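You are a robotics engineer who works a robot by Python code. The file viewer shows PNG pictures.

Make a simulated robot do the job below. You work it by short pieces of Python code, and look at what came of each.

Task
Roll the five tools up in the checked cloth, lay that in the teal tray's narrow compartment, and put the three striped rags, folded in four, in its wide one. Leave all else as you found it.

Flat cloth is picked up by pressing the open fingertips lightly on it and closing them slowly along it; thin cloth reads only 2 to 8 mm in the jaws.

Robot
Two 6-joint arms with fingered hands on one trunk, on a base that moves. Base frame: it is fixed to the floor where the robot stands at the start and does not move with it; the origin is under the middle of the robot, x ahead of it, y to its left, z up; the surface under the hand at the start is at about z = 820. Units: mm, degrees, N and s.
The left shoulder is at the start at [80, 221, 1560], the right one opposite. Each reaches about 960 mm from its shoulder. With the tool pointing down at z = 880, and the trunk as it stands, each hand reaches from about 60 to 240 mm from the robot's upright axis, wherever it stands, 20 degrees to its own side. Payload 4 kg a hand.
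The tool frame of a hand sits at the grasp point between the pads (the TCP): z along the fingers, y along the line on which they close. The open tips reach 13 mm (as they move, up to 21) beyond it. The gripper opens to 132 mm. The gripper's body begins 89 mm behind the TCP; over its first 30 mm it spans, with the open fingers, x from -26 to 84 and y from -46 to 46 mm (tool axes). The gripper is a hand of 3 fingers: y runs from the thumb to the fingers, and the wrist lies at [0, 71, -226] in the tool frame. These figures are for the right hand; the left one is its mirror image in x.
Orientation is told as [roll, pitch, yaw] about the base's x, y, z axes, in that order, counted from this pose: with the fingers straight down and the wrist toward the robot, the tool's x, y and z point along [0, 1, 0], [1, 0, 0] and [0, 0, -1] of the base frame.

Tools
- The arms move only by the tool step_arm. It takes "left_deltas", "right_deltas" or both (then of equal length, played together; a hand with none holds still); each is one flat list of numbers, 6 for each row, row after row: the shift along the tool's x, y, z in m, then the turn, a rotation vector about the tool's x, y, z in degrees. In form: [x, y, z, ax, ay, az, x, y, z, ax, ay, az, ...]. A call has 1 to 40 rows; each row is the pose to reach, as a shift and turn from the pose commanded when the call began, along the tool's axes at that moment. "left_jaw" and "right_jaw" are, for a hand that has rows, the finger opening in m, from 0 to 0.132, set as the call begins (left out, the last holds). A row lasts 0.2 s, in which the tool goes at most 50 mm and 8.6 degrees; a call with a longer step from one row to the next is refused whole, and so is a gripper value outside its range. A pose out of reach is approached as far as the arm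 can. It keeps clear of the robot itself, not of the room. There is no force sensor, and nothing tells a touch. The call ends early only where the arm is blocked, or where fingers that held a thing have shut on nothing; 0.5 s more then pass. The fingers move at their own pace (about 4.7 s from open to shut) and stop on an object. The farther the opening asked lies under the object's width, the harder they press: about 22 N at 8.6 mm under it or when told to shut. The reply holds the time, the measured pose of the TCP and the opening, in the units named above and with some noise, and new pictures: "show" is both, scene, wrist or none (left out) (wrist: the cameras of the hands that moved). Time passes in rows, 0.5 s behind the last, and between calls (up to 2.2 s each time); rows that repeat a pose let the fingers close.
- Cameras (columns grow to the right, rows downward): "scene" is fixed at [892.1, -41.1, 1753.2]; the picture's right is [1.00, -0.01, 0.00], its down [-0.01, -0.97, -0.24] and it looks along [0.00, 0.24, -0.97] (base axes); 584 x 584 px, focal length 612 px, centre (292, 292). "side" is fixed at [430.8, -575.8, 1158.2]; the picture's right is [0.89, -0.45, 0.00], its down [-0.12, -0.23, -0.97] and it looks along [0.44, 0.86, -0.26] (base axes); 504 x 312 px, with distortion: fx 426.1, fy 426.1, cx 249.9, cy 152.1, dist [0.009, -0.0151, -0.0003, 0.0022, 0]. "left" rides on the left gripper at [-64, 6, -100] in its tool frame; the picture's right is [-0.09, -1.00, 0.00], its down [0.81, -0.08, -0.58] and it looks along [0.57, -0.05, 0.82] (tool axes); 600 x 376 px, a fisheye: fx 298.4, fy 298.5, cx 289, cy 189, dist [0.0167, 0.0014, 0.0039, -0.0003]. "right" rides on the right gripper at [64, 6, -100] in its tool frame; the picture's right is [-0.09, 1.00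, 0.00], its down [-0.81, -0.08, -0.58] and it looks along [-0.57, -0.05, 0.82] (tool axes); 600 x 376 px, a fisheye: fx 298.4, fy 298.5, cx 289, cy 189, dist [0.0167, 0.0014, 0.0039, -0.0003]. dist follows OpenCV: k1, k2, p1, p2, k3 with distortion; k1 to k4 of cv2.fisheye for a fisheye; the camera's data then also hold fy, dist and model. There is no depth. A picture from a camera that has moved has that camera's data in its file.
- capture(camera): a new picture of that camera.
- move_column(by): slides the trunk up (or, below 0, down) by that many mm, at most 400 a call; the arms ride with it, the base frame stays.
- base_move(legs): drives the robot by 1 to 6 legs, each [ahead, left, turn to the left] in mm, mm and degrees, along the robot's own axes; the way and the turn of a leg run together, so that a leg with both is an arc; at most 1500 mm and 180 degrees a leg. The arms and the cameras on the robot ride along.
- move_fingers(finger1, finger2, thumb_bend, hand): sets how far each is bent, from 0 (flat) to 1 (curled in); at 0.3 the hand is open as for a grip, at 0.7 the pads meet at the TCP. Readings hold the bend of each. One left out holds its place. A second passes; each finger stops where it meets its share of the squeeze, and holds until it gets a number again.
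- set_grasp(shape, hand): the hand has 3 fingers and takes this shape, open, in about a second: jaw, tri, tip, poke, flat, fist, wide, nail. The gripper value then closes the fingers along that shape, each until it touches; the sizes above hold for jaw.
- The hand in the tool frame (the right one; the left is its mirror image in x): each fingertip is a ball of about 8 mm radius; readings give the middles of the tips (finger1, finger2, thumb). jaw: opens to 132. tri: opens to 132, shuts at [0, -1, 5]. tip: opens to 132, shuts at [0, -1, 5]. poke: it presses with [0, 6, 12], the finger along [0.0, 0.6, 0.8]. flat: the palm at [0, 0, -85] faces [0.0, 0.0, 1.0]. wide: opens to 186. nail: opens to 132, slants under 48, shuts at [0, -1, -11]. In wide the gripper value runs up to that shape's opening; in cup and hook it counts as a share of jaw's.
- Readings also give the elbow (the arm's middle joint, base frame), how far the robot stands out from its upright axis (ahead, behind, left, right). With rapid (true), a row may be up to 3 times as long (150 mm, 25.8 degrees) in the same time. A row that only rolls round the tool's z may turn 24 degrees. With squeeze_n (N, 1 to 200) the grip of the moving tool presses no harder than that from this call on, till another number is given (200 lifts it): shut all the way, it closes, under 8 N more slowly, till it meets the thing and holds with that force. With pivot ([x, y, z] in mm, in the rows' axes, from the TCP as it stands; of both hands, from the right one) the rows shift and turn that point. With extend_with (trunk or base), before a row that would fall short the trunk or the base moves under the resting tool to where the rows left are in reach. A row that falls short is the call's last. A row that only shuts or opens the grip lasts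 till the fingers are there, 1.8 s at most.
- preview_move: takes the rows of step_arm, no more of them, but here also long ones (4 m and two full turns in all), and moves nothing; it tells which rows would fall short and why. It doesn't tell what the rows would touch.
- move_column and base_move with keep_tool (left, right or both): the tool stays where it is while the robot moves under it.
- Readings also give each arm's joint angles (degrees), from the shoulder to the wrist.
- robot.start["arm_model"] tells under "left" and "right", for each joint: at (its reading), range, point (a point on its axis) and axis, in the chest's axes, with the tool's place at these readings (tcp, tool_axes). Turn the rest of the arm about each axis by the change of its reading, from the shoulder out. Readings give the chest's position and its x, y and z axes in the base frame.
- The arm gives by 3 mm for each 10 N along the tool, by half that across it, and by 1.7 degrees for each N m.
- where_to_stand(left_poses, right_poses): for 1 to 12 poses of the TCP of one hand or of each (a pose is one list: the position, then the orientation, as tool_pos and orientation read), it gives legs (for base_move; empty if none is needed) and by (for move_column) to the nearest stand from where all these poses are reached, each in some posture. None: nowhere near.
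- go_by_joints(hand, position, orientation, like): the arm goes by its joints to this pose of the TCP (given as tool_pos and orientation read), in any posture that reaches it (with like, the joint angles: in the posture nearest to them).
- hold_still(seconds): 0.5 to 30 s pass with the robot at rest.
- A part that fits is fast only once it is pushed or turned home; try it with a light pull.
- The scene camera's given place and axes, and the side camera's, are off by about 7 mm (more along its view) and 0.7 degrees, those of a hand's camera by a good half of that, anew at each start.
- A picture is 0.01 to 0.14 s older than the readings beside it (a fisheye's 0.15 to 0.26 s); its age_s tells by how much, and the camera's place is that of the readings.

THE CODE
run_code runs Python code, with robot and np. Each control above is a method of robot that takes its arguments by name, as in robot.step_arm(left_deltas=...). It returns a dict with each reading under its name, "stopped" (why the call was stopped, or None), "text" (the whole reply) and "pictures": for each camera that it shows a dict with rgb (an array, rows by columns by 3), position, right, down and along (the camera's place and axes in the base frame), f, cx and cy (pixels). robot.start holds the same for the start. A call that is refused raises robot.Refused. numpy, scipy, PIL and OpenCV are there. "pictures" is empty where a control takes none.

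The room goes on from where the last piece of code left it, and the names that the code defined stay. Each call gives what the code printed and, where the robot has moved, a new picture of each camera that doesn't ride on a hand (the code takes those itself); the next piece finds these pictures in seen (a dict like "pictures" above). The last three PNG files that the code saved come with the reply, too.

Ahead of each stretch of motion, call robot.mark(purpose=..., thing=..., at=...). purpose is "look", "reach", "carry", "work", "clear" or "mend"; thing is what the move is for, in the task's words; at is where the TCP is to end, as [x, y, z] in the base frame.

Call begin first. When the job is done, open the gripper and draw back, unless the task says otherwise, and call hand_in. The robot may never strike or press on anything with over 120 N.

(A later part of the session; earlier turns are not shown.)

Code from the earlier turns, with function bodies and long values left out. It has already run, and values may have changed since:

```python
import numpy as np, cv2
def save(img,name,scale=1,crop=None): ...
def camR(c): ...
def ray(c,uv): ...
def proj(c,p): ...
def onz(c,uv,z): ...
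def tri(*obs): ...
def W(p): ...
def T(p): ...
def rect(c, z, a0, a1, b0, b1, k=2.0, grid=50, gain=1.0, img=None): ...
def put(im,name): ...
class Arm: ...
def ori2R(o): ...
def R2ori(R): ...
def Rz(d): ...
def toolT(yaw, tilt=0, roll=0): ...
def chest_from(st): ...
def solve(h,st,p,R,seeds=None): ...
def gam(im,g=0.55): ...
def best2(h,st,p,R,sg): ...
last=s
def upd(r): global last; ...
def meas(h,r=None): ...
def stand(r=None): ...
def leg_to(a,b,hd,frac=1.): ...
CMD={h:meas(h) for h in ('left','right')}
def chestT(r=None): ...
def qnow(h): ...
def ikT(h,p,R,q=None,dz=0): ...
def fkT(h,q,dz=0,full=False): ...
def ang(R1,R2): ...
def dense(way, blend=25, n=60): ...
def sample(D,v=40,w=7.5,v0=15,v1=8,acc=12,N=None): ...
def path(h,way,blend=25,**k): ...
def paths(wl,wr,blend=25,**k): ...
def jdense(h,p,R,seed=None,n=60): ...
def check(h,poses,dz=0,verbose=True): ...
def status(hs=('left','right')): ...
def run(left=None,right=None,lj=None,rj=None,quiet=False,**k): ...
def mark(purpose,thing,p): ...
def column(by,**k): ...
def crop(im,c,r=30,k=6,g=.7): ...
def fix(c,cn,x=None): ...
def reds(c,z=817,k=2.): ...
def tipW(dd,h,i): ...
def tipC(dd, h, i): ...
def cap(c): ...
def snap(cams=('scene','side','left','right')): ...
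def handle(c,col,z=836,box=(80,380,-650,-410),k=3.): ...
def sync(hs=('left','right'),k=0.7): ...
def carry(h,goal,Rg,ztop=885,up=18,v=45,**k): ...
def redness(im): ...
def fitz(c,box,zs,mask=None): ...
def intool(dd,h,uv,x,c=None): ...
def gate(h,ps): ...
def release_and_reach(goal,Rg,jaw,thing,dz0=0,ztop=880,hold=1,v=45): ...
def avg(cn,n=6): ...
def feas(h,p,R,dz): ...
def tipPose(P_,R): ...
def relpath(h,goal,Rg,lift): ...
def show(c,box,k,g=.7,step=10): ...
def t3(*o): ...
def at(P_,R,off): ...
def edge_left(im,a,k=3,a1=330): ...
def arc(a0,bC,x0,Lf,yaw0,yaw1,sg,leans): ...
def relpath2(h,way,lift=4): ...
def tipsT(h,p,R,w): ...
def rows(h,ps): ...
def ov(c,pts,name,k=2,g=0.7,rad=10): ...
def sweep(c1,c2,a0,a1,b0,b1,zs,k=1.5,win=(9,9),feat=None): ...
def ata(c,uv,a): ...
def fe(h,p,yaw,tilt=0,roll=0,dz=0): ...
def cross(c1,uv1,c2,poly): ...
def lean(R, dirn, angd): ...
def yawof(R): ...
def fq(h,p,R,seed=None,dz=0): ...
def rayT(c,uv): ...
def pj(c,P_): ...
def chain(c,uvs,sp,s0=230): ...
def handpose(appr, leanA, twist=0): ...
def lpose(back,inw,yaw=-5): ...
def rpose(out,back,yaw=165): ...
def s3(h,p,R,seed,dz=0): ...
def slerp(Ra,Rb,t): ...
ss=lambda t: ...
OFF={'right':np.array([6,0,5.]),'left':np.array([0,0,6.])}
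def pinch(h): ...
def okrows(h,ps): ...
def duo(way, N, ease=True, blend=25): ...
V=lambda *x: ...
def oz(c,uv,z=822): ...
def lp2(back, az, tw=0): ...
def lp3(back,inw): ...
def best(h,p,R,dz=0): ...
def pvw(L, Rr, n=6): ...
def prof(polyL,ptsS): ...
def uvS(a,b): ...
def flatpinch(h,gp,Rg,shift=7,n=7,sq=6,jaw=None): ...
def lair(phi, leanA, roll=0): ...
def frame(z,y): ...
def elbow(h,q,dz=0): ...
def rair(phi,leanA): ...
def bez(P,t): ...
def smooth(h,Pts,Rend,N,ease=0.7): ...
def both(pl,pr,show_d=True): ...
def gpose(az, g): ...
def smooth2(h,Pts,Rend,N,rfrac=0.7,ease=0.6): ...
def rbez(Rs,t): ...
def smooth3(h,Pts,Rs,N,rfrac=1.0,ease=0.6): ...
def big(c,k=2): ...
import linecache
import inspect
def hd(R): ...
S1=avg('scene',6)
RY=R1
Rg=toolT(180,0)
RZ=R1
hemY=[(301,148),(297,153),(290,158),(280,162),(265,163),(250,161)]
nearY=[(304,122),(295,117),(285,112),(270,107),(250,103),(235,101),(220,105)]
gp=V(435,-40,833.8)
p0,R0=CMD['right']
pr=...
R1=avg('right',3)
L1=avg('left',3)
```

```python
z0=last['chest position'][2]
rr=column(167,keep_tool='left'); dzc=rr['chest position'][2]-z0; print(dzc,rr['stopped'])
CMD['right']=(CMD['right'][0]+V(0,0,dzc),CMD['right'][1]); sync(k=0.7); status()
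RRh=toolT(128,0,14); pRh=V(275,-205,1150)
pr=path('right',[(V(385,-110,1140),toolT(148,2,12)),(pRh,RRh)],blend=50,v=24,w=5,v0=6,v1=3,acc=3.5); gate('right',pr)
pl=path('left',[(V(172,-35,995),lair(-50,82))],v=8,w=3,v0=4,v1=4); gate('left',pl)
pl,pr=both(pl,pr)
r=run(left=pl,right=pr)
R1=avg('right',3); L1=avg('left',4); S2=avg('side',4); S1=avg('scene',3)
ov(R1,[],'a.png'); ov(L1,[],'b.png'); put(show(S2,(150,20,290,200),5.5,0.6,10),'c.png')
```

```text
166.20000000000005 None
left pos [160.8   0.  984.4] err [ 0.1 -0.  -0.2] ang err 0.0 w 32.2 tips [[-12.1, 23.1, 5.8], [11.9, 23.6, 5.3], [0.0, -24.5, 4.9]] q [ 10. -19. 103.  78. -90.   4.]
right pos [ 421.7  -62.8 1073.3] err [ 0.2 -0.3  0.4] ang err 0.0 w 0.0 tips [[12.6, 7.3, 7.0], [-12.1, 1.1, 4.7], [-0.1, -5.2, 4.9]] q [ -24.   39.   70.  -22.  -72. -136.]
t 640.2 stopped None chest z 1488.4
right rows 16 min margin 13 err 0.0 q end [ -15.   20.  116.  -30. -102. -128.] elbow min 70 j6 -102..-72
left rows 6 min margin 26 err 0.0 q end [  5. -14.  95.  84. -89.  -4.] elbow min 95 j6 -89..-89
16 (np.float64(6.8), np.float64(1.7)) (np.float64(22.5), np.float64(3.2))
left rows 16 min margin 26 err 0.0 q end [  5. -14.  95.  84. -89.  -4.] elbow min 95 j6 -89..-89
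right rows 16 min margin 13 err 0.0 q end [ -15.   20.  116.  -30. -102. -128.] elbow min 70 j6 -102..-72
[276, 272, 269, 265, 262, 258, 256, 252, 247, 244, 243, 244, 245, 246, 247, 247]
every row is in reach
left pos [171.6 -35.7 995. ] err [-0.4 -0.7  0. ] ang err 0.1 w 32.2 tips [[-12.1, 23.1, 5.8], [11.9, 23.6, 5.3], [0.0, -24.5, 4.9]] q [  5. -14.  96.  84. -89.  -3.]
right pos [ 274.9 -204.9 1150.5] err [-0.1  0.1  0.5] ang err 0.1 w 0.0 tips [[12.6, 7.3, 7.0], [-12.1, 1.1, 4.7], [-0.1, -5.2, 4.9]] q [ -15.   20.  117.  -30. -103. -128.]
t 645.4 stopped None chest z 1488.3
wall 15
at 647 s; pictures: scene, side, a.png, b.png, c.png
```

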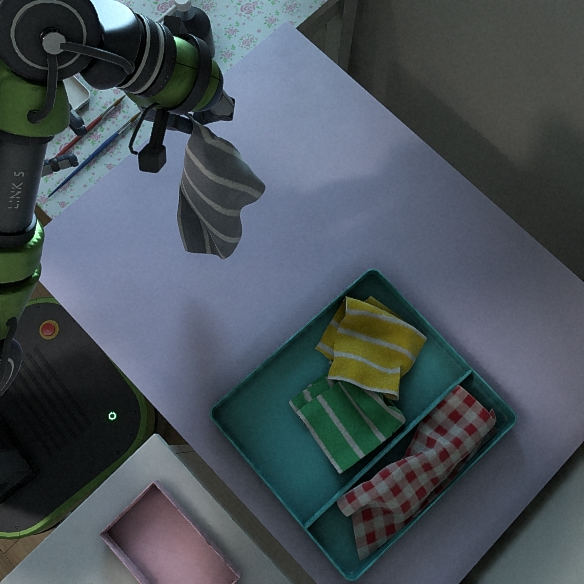

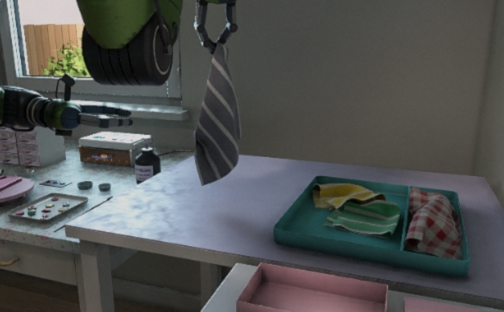

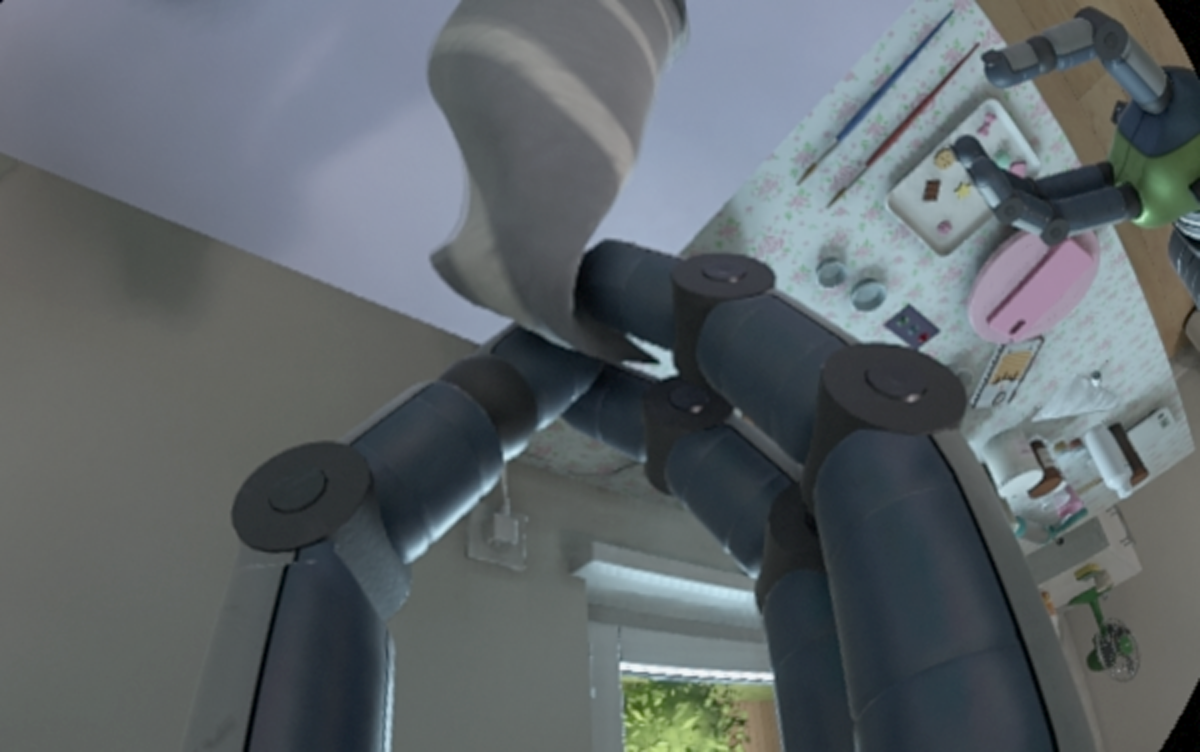

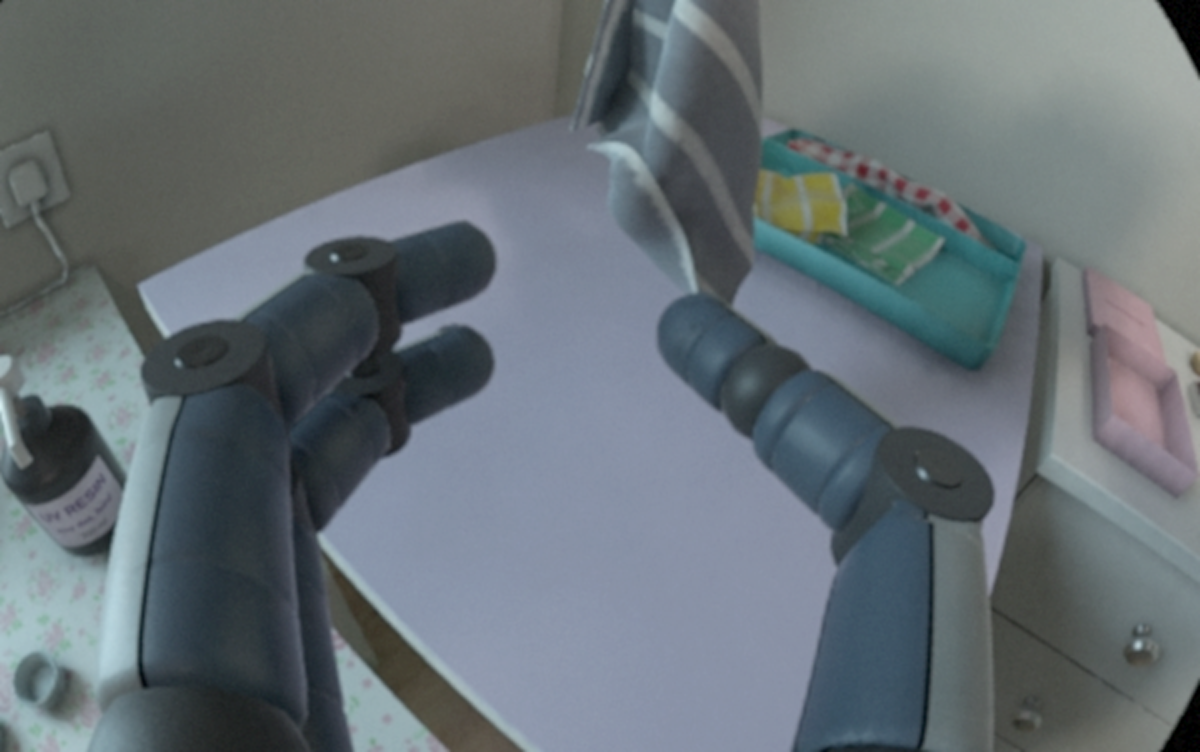

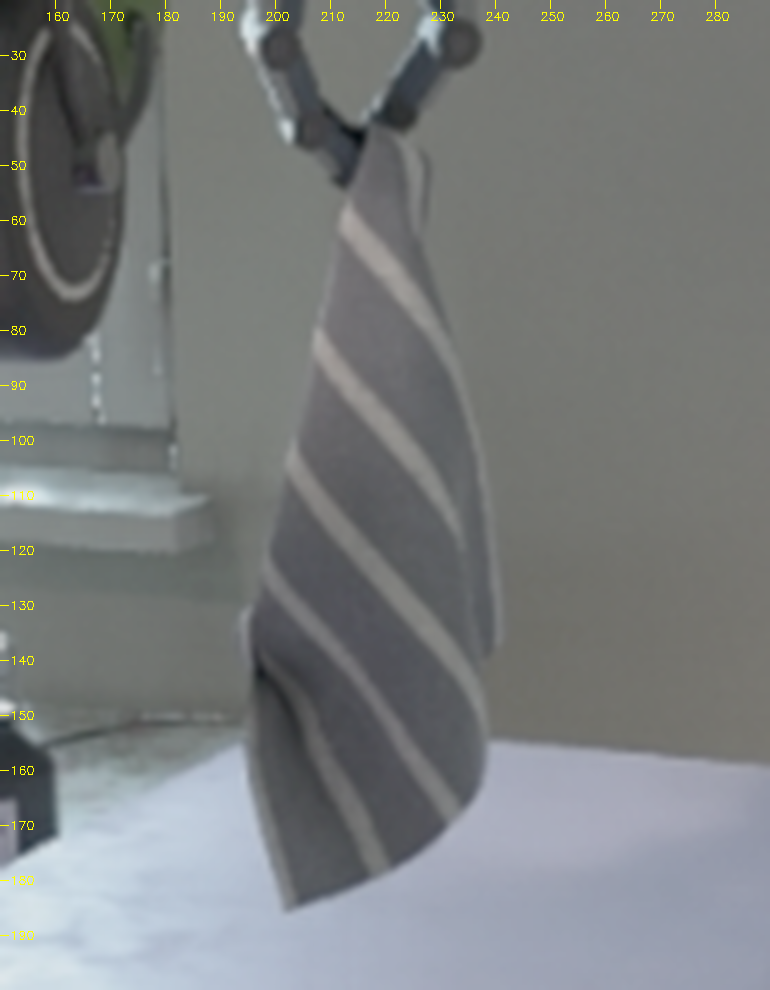

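```python
L1=avg('left',8); S2=avg('side',10); S1=avg('scene',8); R1=avg('right',5); LA=L1
put(show(L1,(265,0,400,160),7,0.6,10),'a.png'); put(show(S1,(160,100,285,270),6,0.6,10),'b.png'); put(show(S2,(180,100,255,192),11,0.6,5),'c.png')
```

```text
at 647 s; pictures: a.png, b.png, c.png
```

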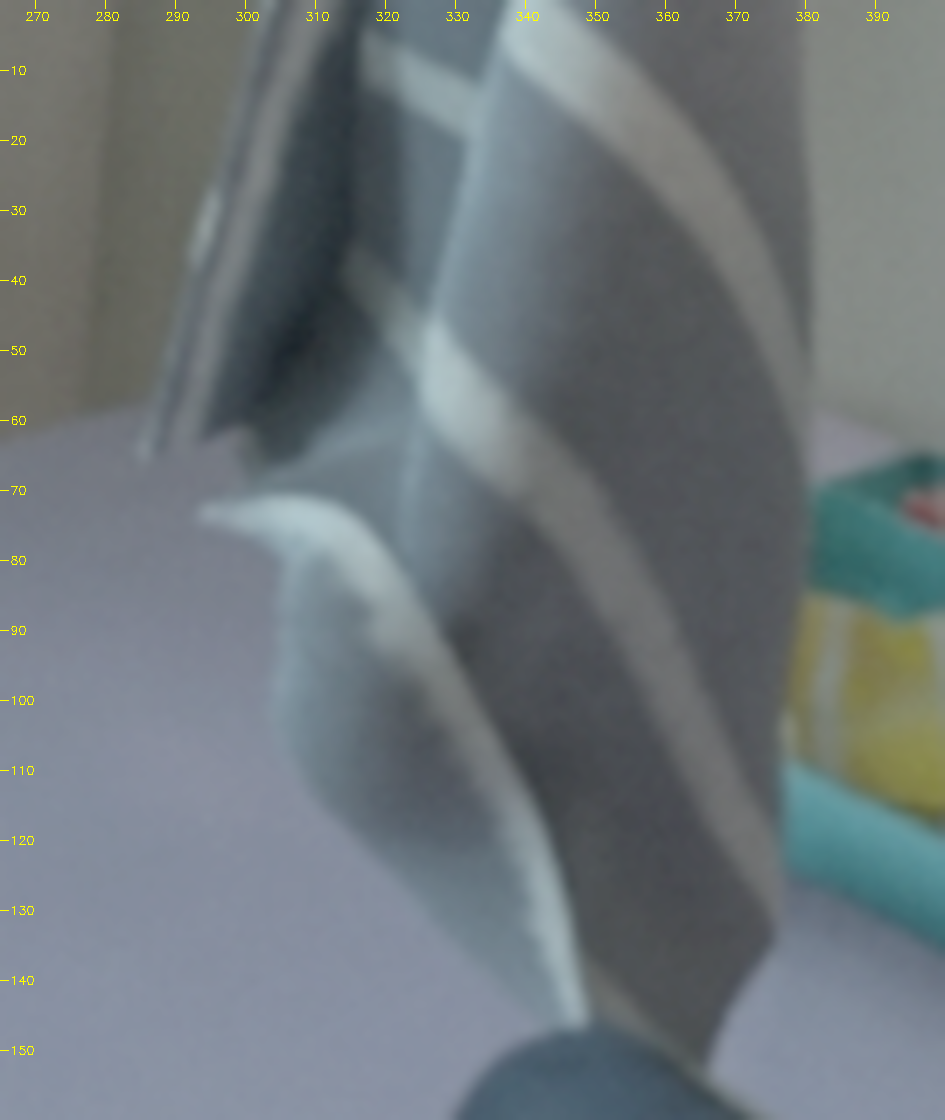

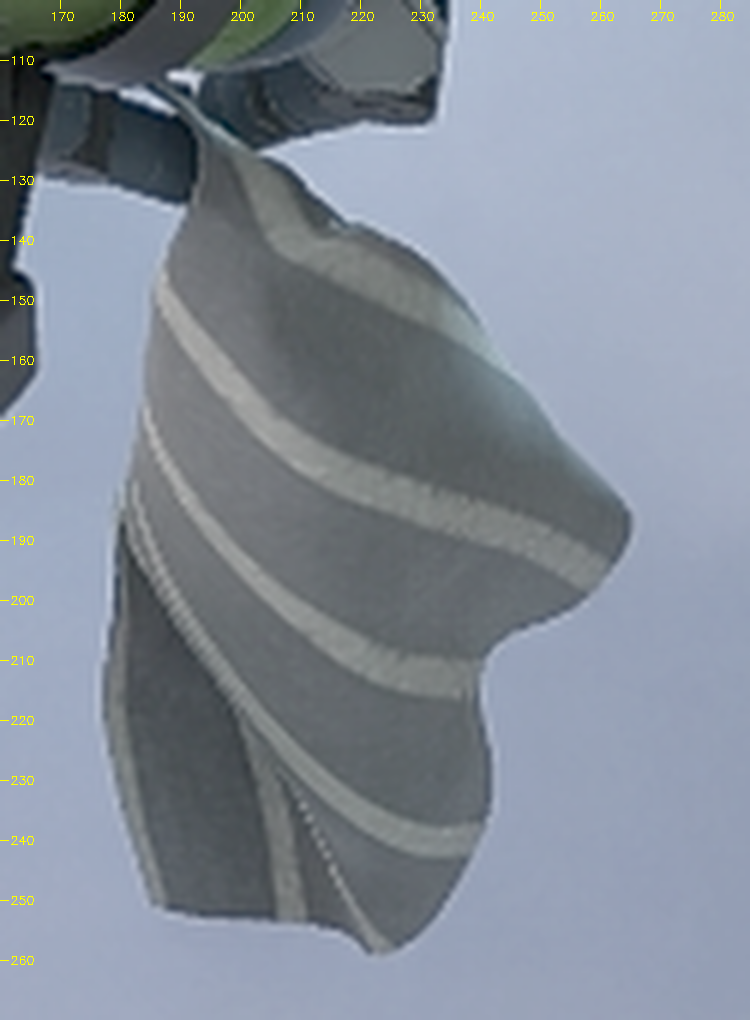

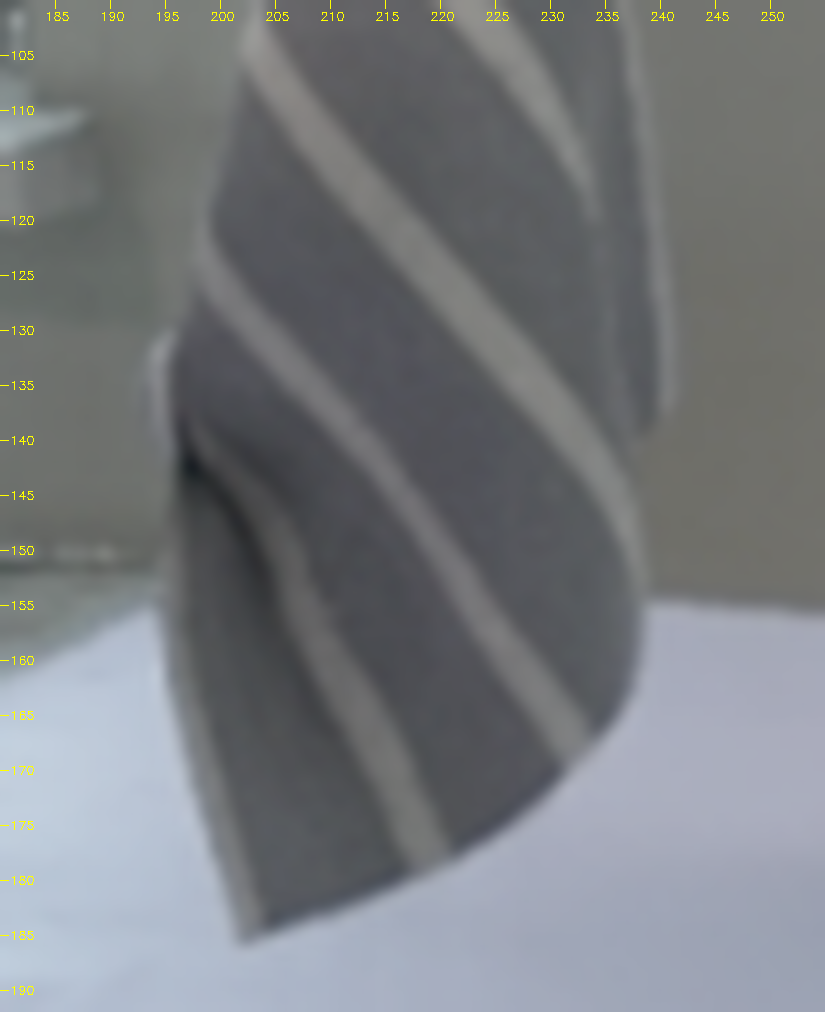

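```python
print('C',t3((S2,(202,185.5)),(S1,(186,251))))
hemS=[(186,251),(181,235),(178,215),(179.5,195),(180,182)]
for uv in [(199,176),(195.5,162),(194.5,150),(194,140),(194,132)]: print('edge hem',uv,cross(S2,uv,S1,hemS))
hemS2=[(202,185.5),(199,176),(195.5,162),(194.5,150),(194,140),(194,132)]
for uv in [(349,145),(343,120),(330,92),(320,78),(310,72),(293,73)]: print('L hem',uv,cross(L1,uv,S2,hemS2))
print('far fold bottom',t3((S2,(240,138)),(S1,(265,187))))
for a_ in (260,280,300,320,340): print('A ray',a_,ata(L1,(286,65),a_),pj(S2,ata(L1,(286,65),a_)),pj(S1,ata(L1,(286,65),a_)),'| tip',ata(L1,(293,73),a_),pj(S2,ata(L1,(293,73),a_)))
put(show(R1,(190,0,380,200),5.5,0.6,10),'a.png')
```

```text
C (array([ 189.4, -207.4,  861.4]), [0.2, 0.2])
edge hem (199, 176) (array([ 195.5, -197.8,  879.9]), 0.1)
edge hem (195.5, 162) (array([ 207.5, -184.2,  906.9]), 0.1)
edge hem (194.5, 150) (array([ 217.8, -177.7,  930.7]), 0.1)
edge hem (194, 140) (array([ 230.9, -170.5,  949.8]), 0.0)
edge hem (194, 132) (array([ 238.4, -167.3,  966.2]), 0.0)
L hem (349, 145) (array([ 211.9, -181.6,  913.8]), 0.0)
L hem (343, 120) (array([ 220.8, -175.9,  939.2]), 0.0)
L hem (330, 92) (array([ 234.8, -169. ,  963.2]), 0.0)
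L hem (320, 78) (array([ 244.1, -166.1,  969.1]), 4.3)
L hem (310, 72) (array([ 252.3, -162.8,  969.8]), 6.9)
L hem (293, 73) (array([ 265.2, -156.2,  966.6]), 6.6)
far fold bottom (array([ 324.5, -243.3,  940.3]), [0.5, 0.5])
A ray 260 [ 260. -138.  987.] [186.4 120.3] [174.7 151.9] | tip [ 260. -148.  977.] [190.5 124.9]
A ray 280 [ 280. -163.  975.] [200.3 124.7] [199.6 158.7] | tip [ 280. -174.  965.] [204.8 129.2]
A ray 300 [ 300. -187.  964.] [213.5 128.4] [223.3 164.4] | tip [ 300. -200.  952.] [218.7 133.8]
A ray 320 [ 320. -212.  953.] [226.7 132.1] [247.  170.5] | tip [ 320. -226.  939.] [232.3 138.3]
A ray 340 [ 340. -236.  941.] [239.2 136.1] [269.7 176.3] | tip [ 340. -251.  927.] [245.1 142.3]
at 647 s; pictures: a.png
```

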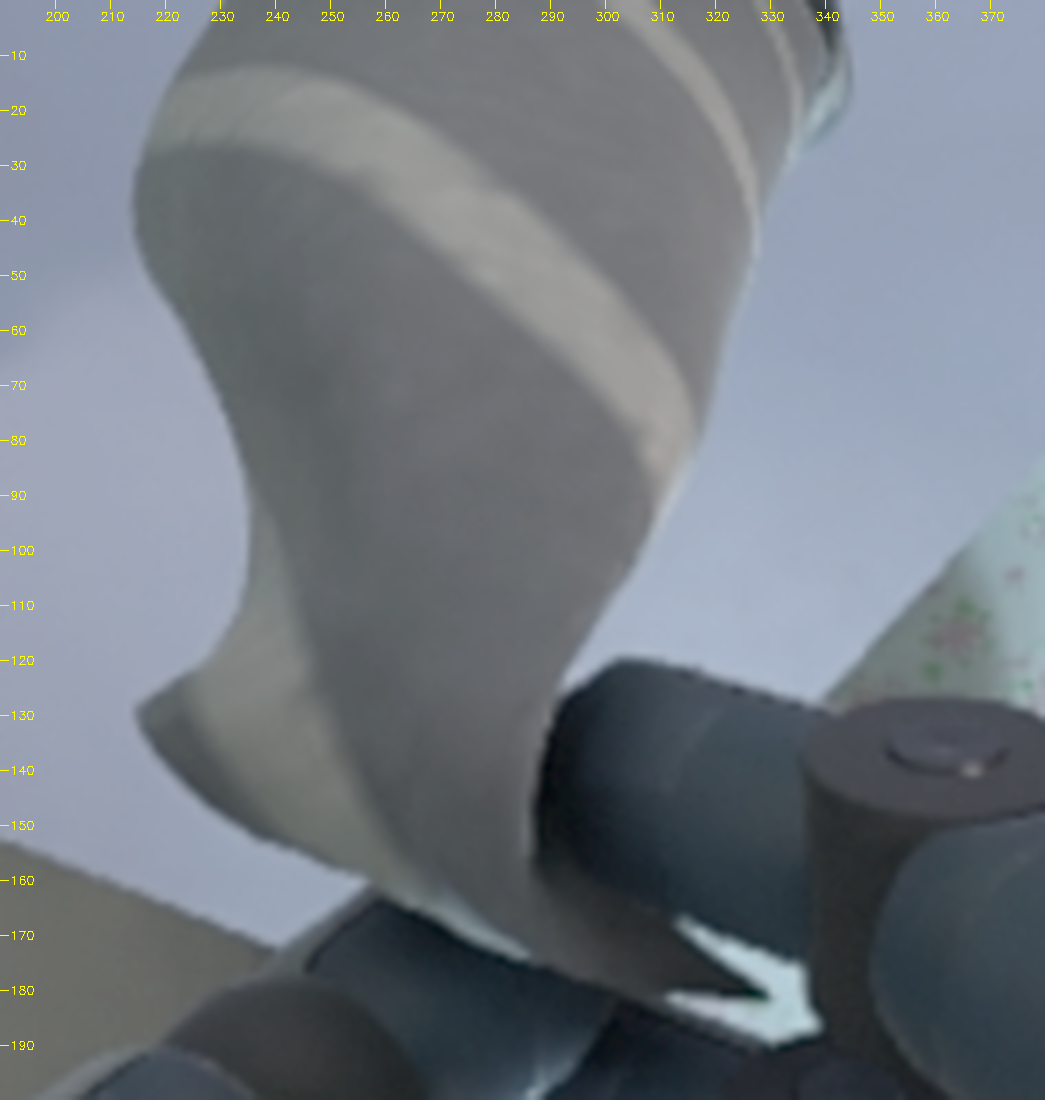

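```python
OFF['right']=V(6,0,5)
P0=pinch('right'); print(P0)
RRh=toolT(160,0,10)
print(s3('right',at(V(262,-208,1145),RRh,OFF['right'])[0],RRh,None))
for az in (-45,-55,-65): print(az,[s3('left',(305,-185,962),lair(az,le),None) for le in (65,75,85)])
pr=smooth('right',[V(262,-208,1145)],RRh,10)
RLa=lair(-54,78); pLa=V(235,-85,985)
OFF['left']=V(0,0,6)
pl=smooth('left',[pLa+RLa@OFF['left']],RLa,10)
pl,pr=both(pl,pr)
mark('reach','grey striped rag',V(305,-185,962))
r=run(left=pl,right=pr,lj=30)
L1=avg('left',6); S2=avg('side',8); S1=avg('scene',6); LB=L1
ov(L1,[],'a.png'); put(show(S1,(150,100,285,270),6,0.6,10),'b.png'); put(show(S2,(170,90,260,195),10,0.6,5),'c.png')
```

```text
[ 271.4 -207.8 1143.7]
118/-9/-97/-155
-45 ['74/72/-65/20', '68/83/-62/3', '59/95/-64/-16']
-55 ['68/72/-77/14', '61/82/-75/-1', '51/91/-76/-18']
-65 ['59/71/-87/7', '51/79/-86/-7', '36/87/-88/-24']
10 (np.float64(10.8), np.float64(0.8)) (np.float64(1.5), np.float64(4.3))
left rows 10 min margin 26 err 0.0 q end [ -2.  -2.  84.  81. -86.   1.] elbow min 84 j6 -89..-86
right rows 10 min margin 13 err 0.0 q end [ -11.   19.  118.   -9.  -97. -155.] elbow min 116 j6 -102..-97
[242, 237, 232, 226, 220, 214, 209, 205, 203, 201]
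every row is in reach
left pos [234.5 -85.6 985.1] err [-0.5 -0.6  0.1] ang err 0.3 w 31.3 tips [[-12.2, 22.9, 5.2], [12.0, 22.8, 5.0], [0.3, -24.0, 4.1]] q [ -3.  -2.  85.  81. -86.   1.]
right pos [ 263.8 -203.7 1151.6] err [ 0.1 -0.4  0.6] ang err 0.5 w 0.0 tips [[12.6, 7.3, 7.0], [-12.1, 1.1, 4.7], [1.0, -4.0, 5.0]] q [ -10.   19.  119.   -9.  -97. -155.]
t 649.2 stopped None chest z 1488.3
wall 7
at 651 s; pictures: scene, side, a.png, b.png, c.png
```

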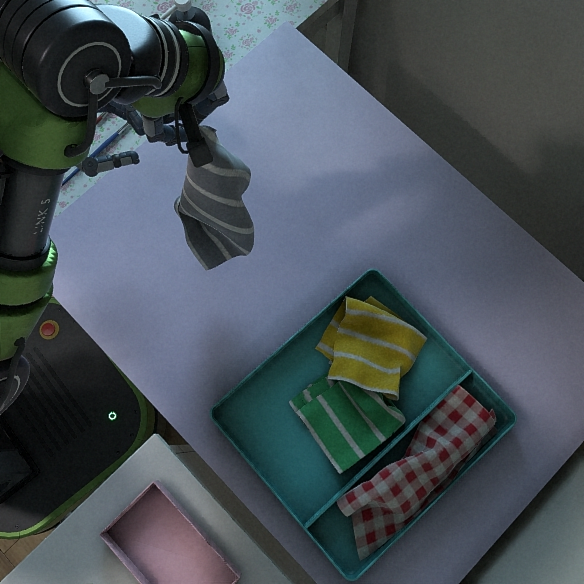

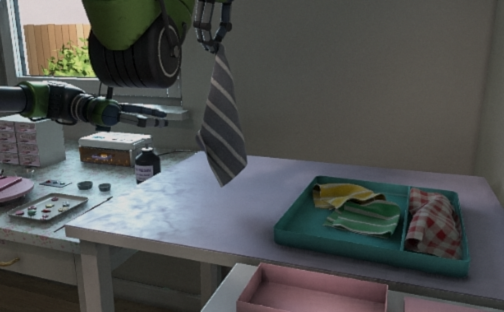

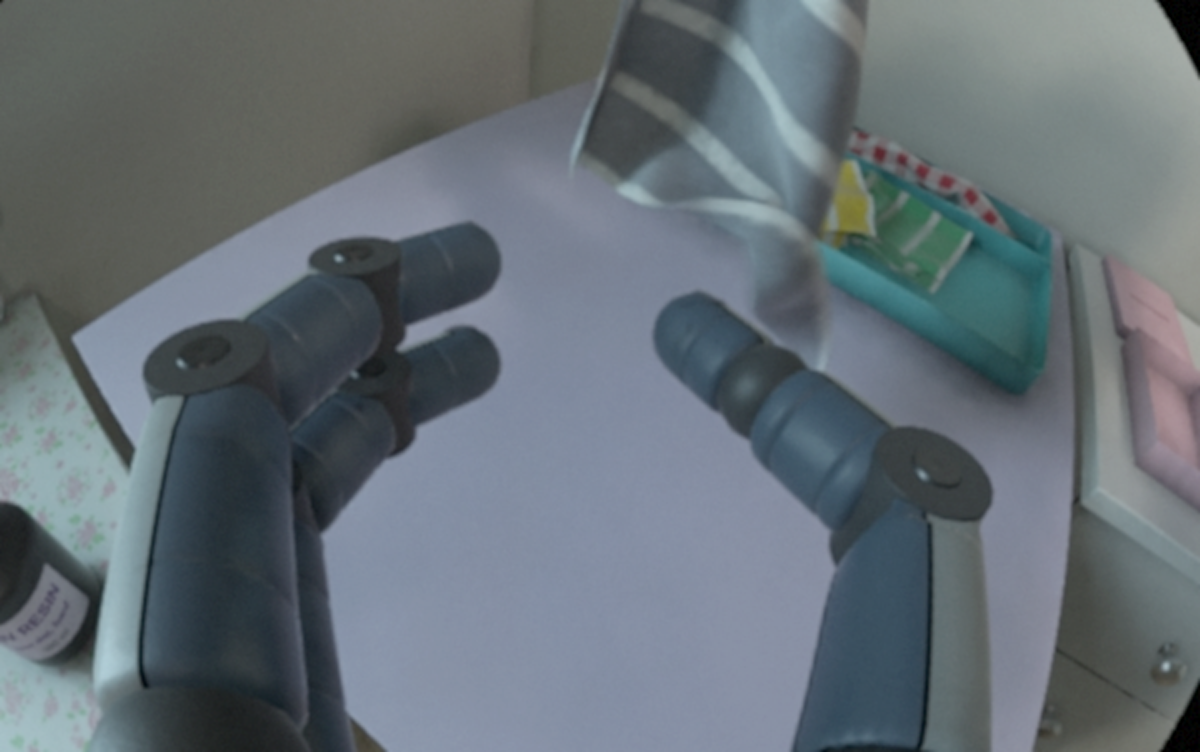

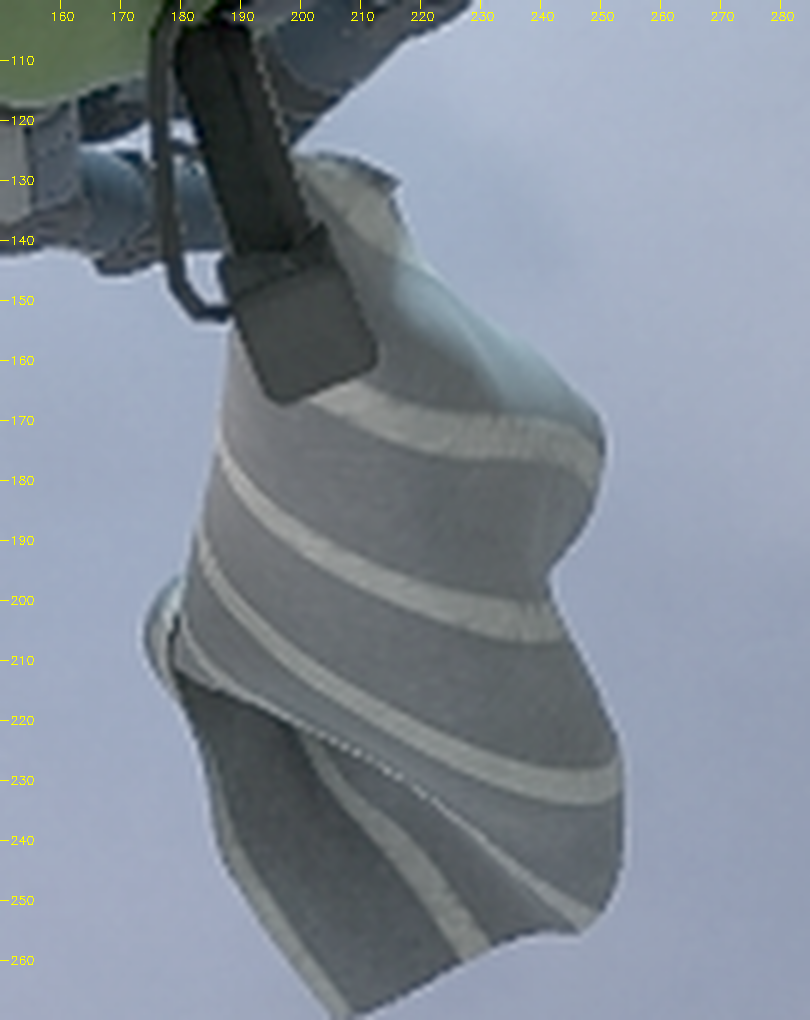

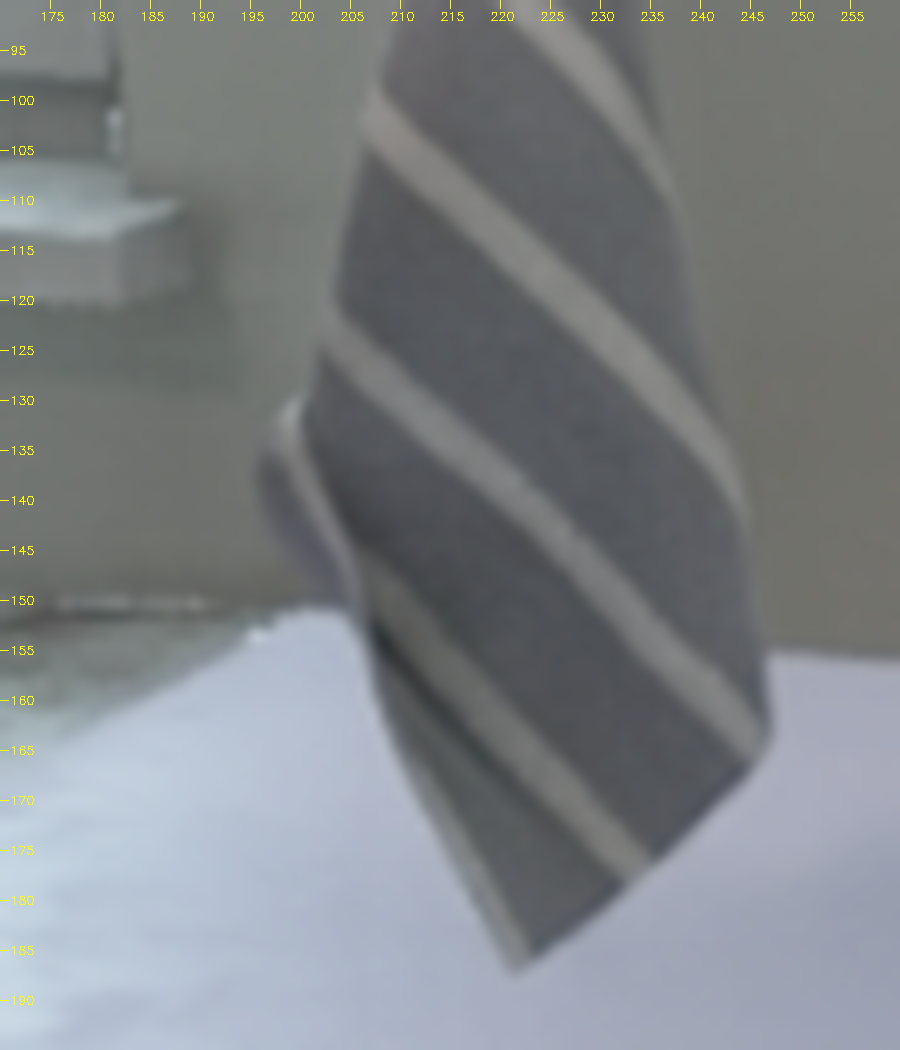

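```python
L1=avg('left',8); S2=avg('side',8); S1=avg('scene',6); LB=L1
put(show(L1,(270,0,440,190),6,0.6,10),'a.png'); put(show(L1,(275,30,345,115),13,0.6,5),'b.png')
R1=avg('right',4); ov(R1,[],'c.png')
```

```text
at 651 s; pictures: a.png, b.png, c.png
```

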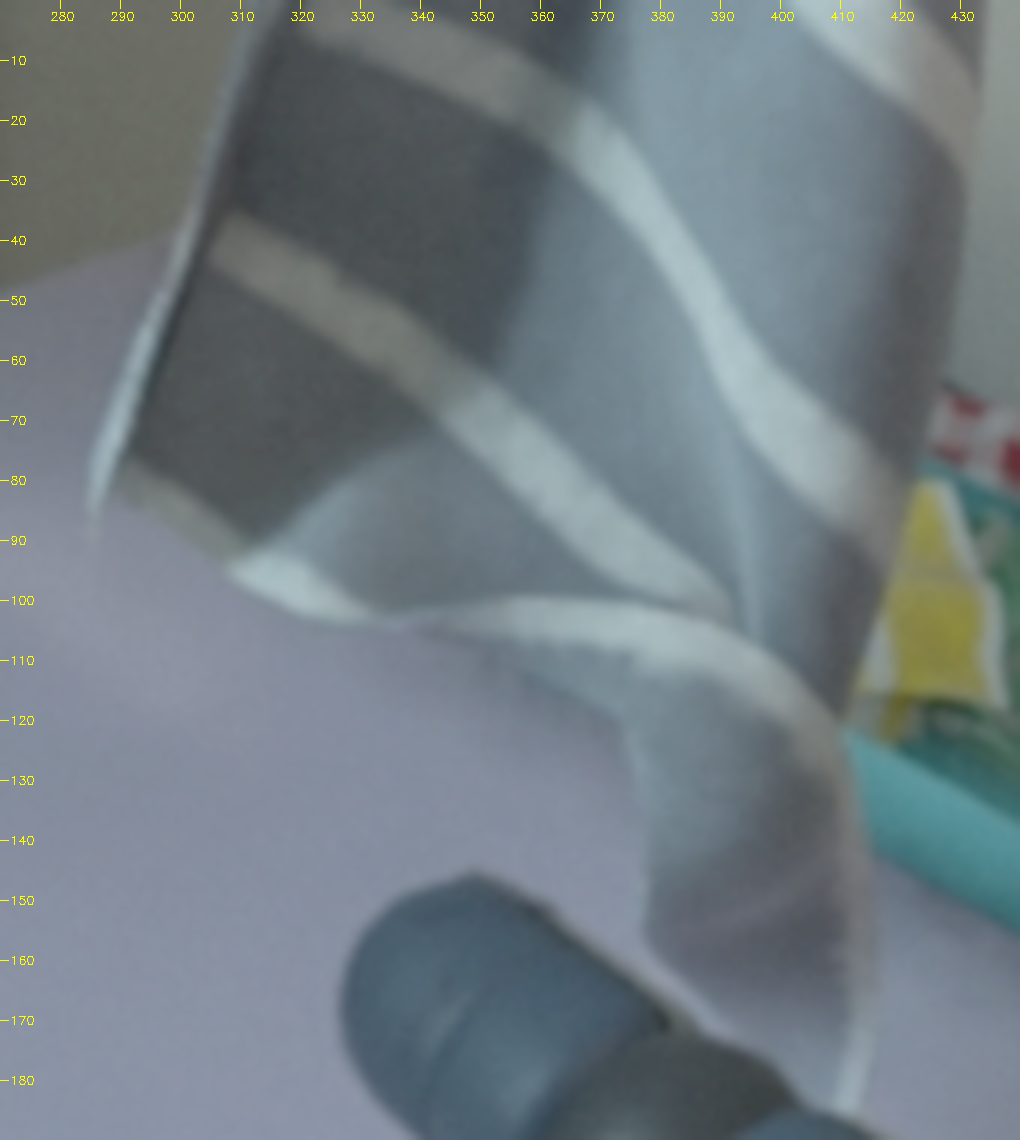

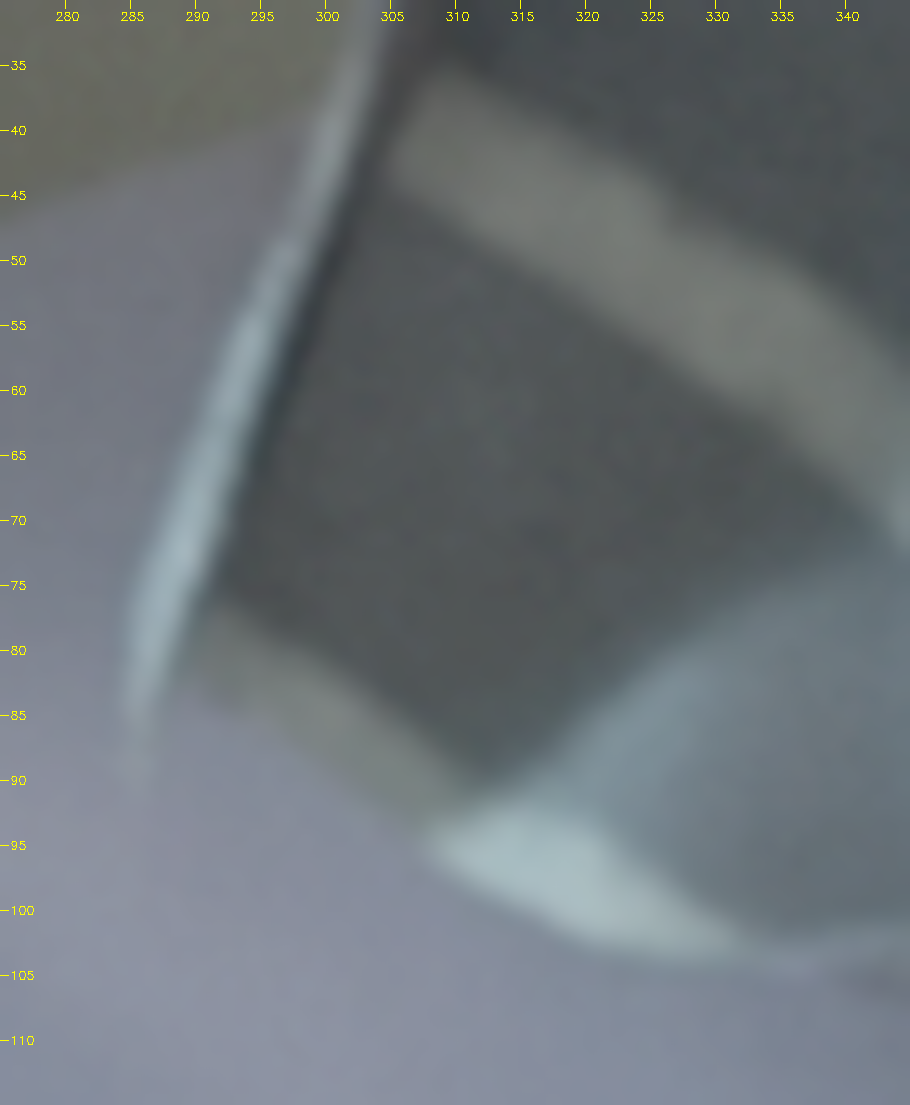

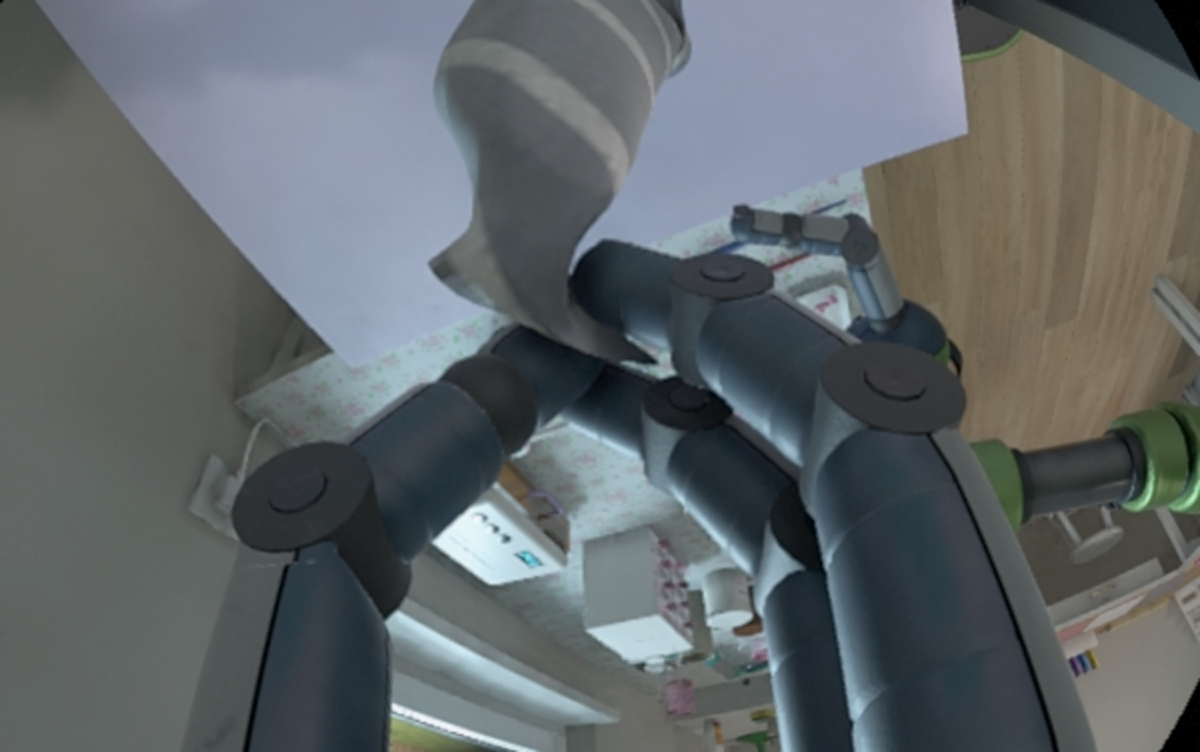

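```python
Pa=V(271.4,-207.8,1143.7); Pb=pinch('right')
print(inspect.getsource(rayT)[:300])
def ray2(c,uv):
    o,d=rayT(c,uv); return np.array(o),np.array(d)
def inter(o1,d1,o2,d2):
    A=np.array([d1,-d2]).T; s=np.linalg.lstsq(A,o2-o1,rcond=None)[0]; p1=o1+s[0]*d1; p2=o2+s[1]*d2; return (p1+p2)/2,np.linalg.norm(p1-p2)
for dy in (28,32,36):
    o1,d1=ray2(LA,(286,65)); o1=Pb+Rz(dy)@(o1-Pa); d1=Rz(dy)@d1
    o2,d2=ray2(LB,(285.5,89)); print(dy,inter(o1,d1,o2,d2),'fold',Pb+Rz(dy)@(V(324.5,-243.3,940.3)-Pa))
for a_ in (290,300,310,320,330): print(a_,ata(LB,(285.5,89),a_),ata(LB,(289,81),a_),ata(LB,(308,95),a_))
print(oz(S1,(250.5,176),940))
```

```text
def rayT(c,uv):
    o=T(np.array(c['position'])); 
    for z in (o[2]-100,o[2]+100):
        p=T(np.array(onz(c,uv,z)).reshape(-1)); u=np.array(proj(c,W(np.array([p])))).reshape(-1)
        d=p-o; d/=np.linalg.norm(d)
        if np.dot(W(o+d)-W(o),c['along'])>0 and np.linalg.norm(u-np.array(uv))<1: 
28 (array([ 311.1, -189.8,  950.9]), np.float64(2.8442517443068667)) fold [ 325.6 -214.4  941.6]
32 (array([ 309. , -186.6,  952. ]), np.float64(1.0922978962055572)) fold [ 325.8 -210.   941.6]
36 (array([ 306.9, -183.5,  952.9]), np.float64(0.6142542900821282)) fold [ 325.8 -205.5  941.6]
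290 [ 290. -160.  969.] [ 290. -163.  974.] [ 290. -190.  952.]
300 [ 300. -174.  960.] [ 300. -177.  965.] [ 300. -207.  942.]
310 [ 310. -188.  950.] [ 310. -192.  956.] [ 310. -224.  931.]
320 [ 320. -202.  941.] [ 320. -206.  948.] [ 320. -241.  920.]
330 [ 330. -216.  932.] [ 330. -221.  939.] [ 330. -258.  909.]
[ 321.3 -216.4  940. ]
at 651 s; pictures: none, as the robot has not moved
```

```python
Ac=V(308,-185,952); u=V(-0.2,-0.1,0.97); v=V(0.5,-0.8,-0.34)
Rg=frame(V(0.52,-0.80,-0.28),V(0.866,0.446,0.2)); Pg=Ac+14*v+15*u
gp=Pg-6*Rg[:,2]; pre=gp-40*Rg[:,2]
print(Pg,gp,pre,s3('left',gp,Rg,None))
pl=path('left',[(pre,Rg)],v=18,w=5,v0=6,v1=5,acc=5); gate('left',pl)
t=robot.preview_move(left_deltas=rows('left',pl+[(gp,Rg)]))['text'].split('\n')[0]; print(t)
if t.startswith('every'):
    r=run(left=pl,lj=26)
    L1=avg('left',6); LC=L1
    ov(L1,[Ac,Pg]+tipsT('left',gp,Rg,26),'a.png'); put(show(L1,(250,30,400,180),7,0.6,10),'b.png')
```

```text
[ 312.  -197.7  961.8] [ 308.9 -192.9  963.5] [ 287.9 -160.7  974.7] 63/71/-77/-5
left rows 8 min margin 29 err 0.0 q end [-12.  11.  73.  70. -81.  -2.] elbow min 73 j6 -86..-81
every row is in reach
left pos [ 288.  -161.6  975.1] err [ 0.1 -0.9  0.4] ang err 0.2 w 25.4 tips [[-12.5, 20.8, 4.9], [11.8, 21.6, 4.3], [0.4, -21.9, 4.2]] q [-12.  10.  74.  70. -81.  -2.]
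t 652.9 stopped None chest z 1488.3
wall 6
at 653 s; pictures: scene, side, a.png, b.png
```

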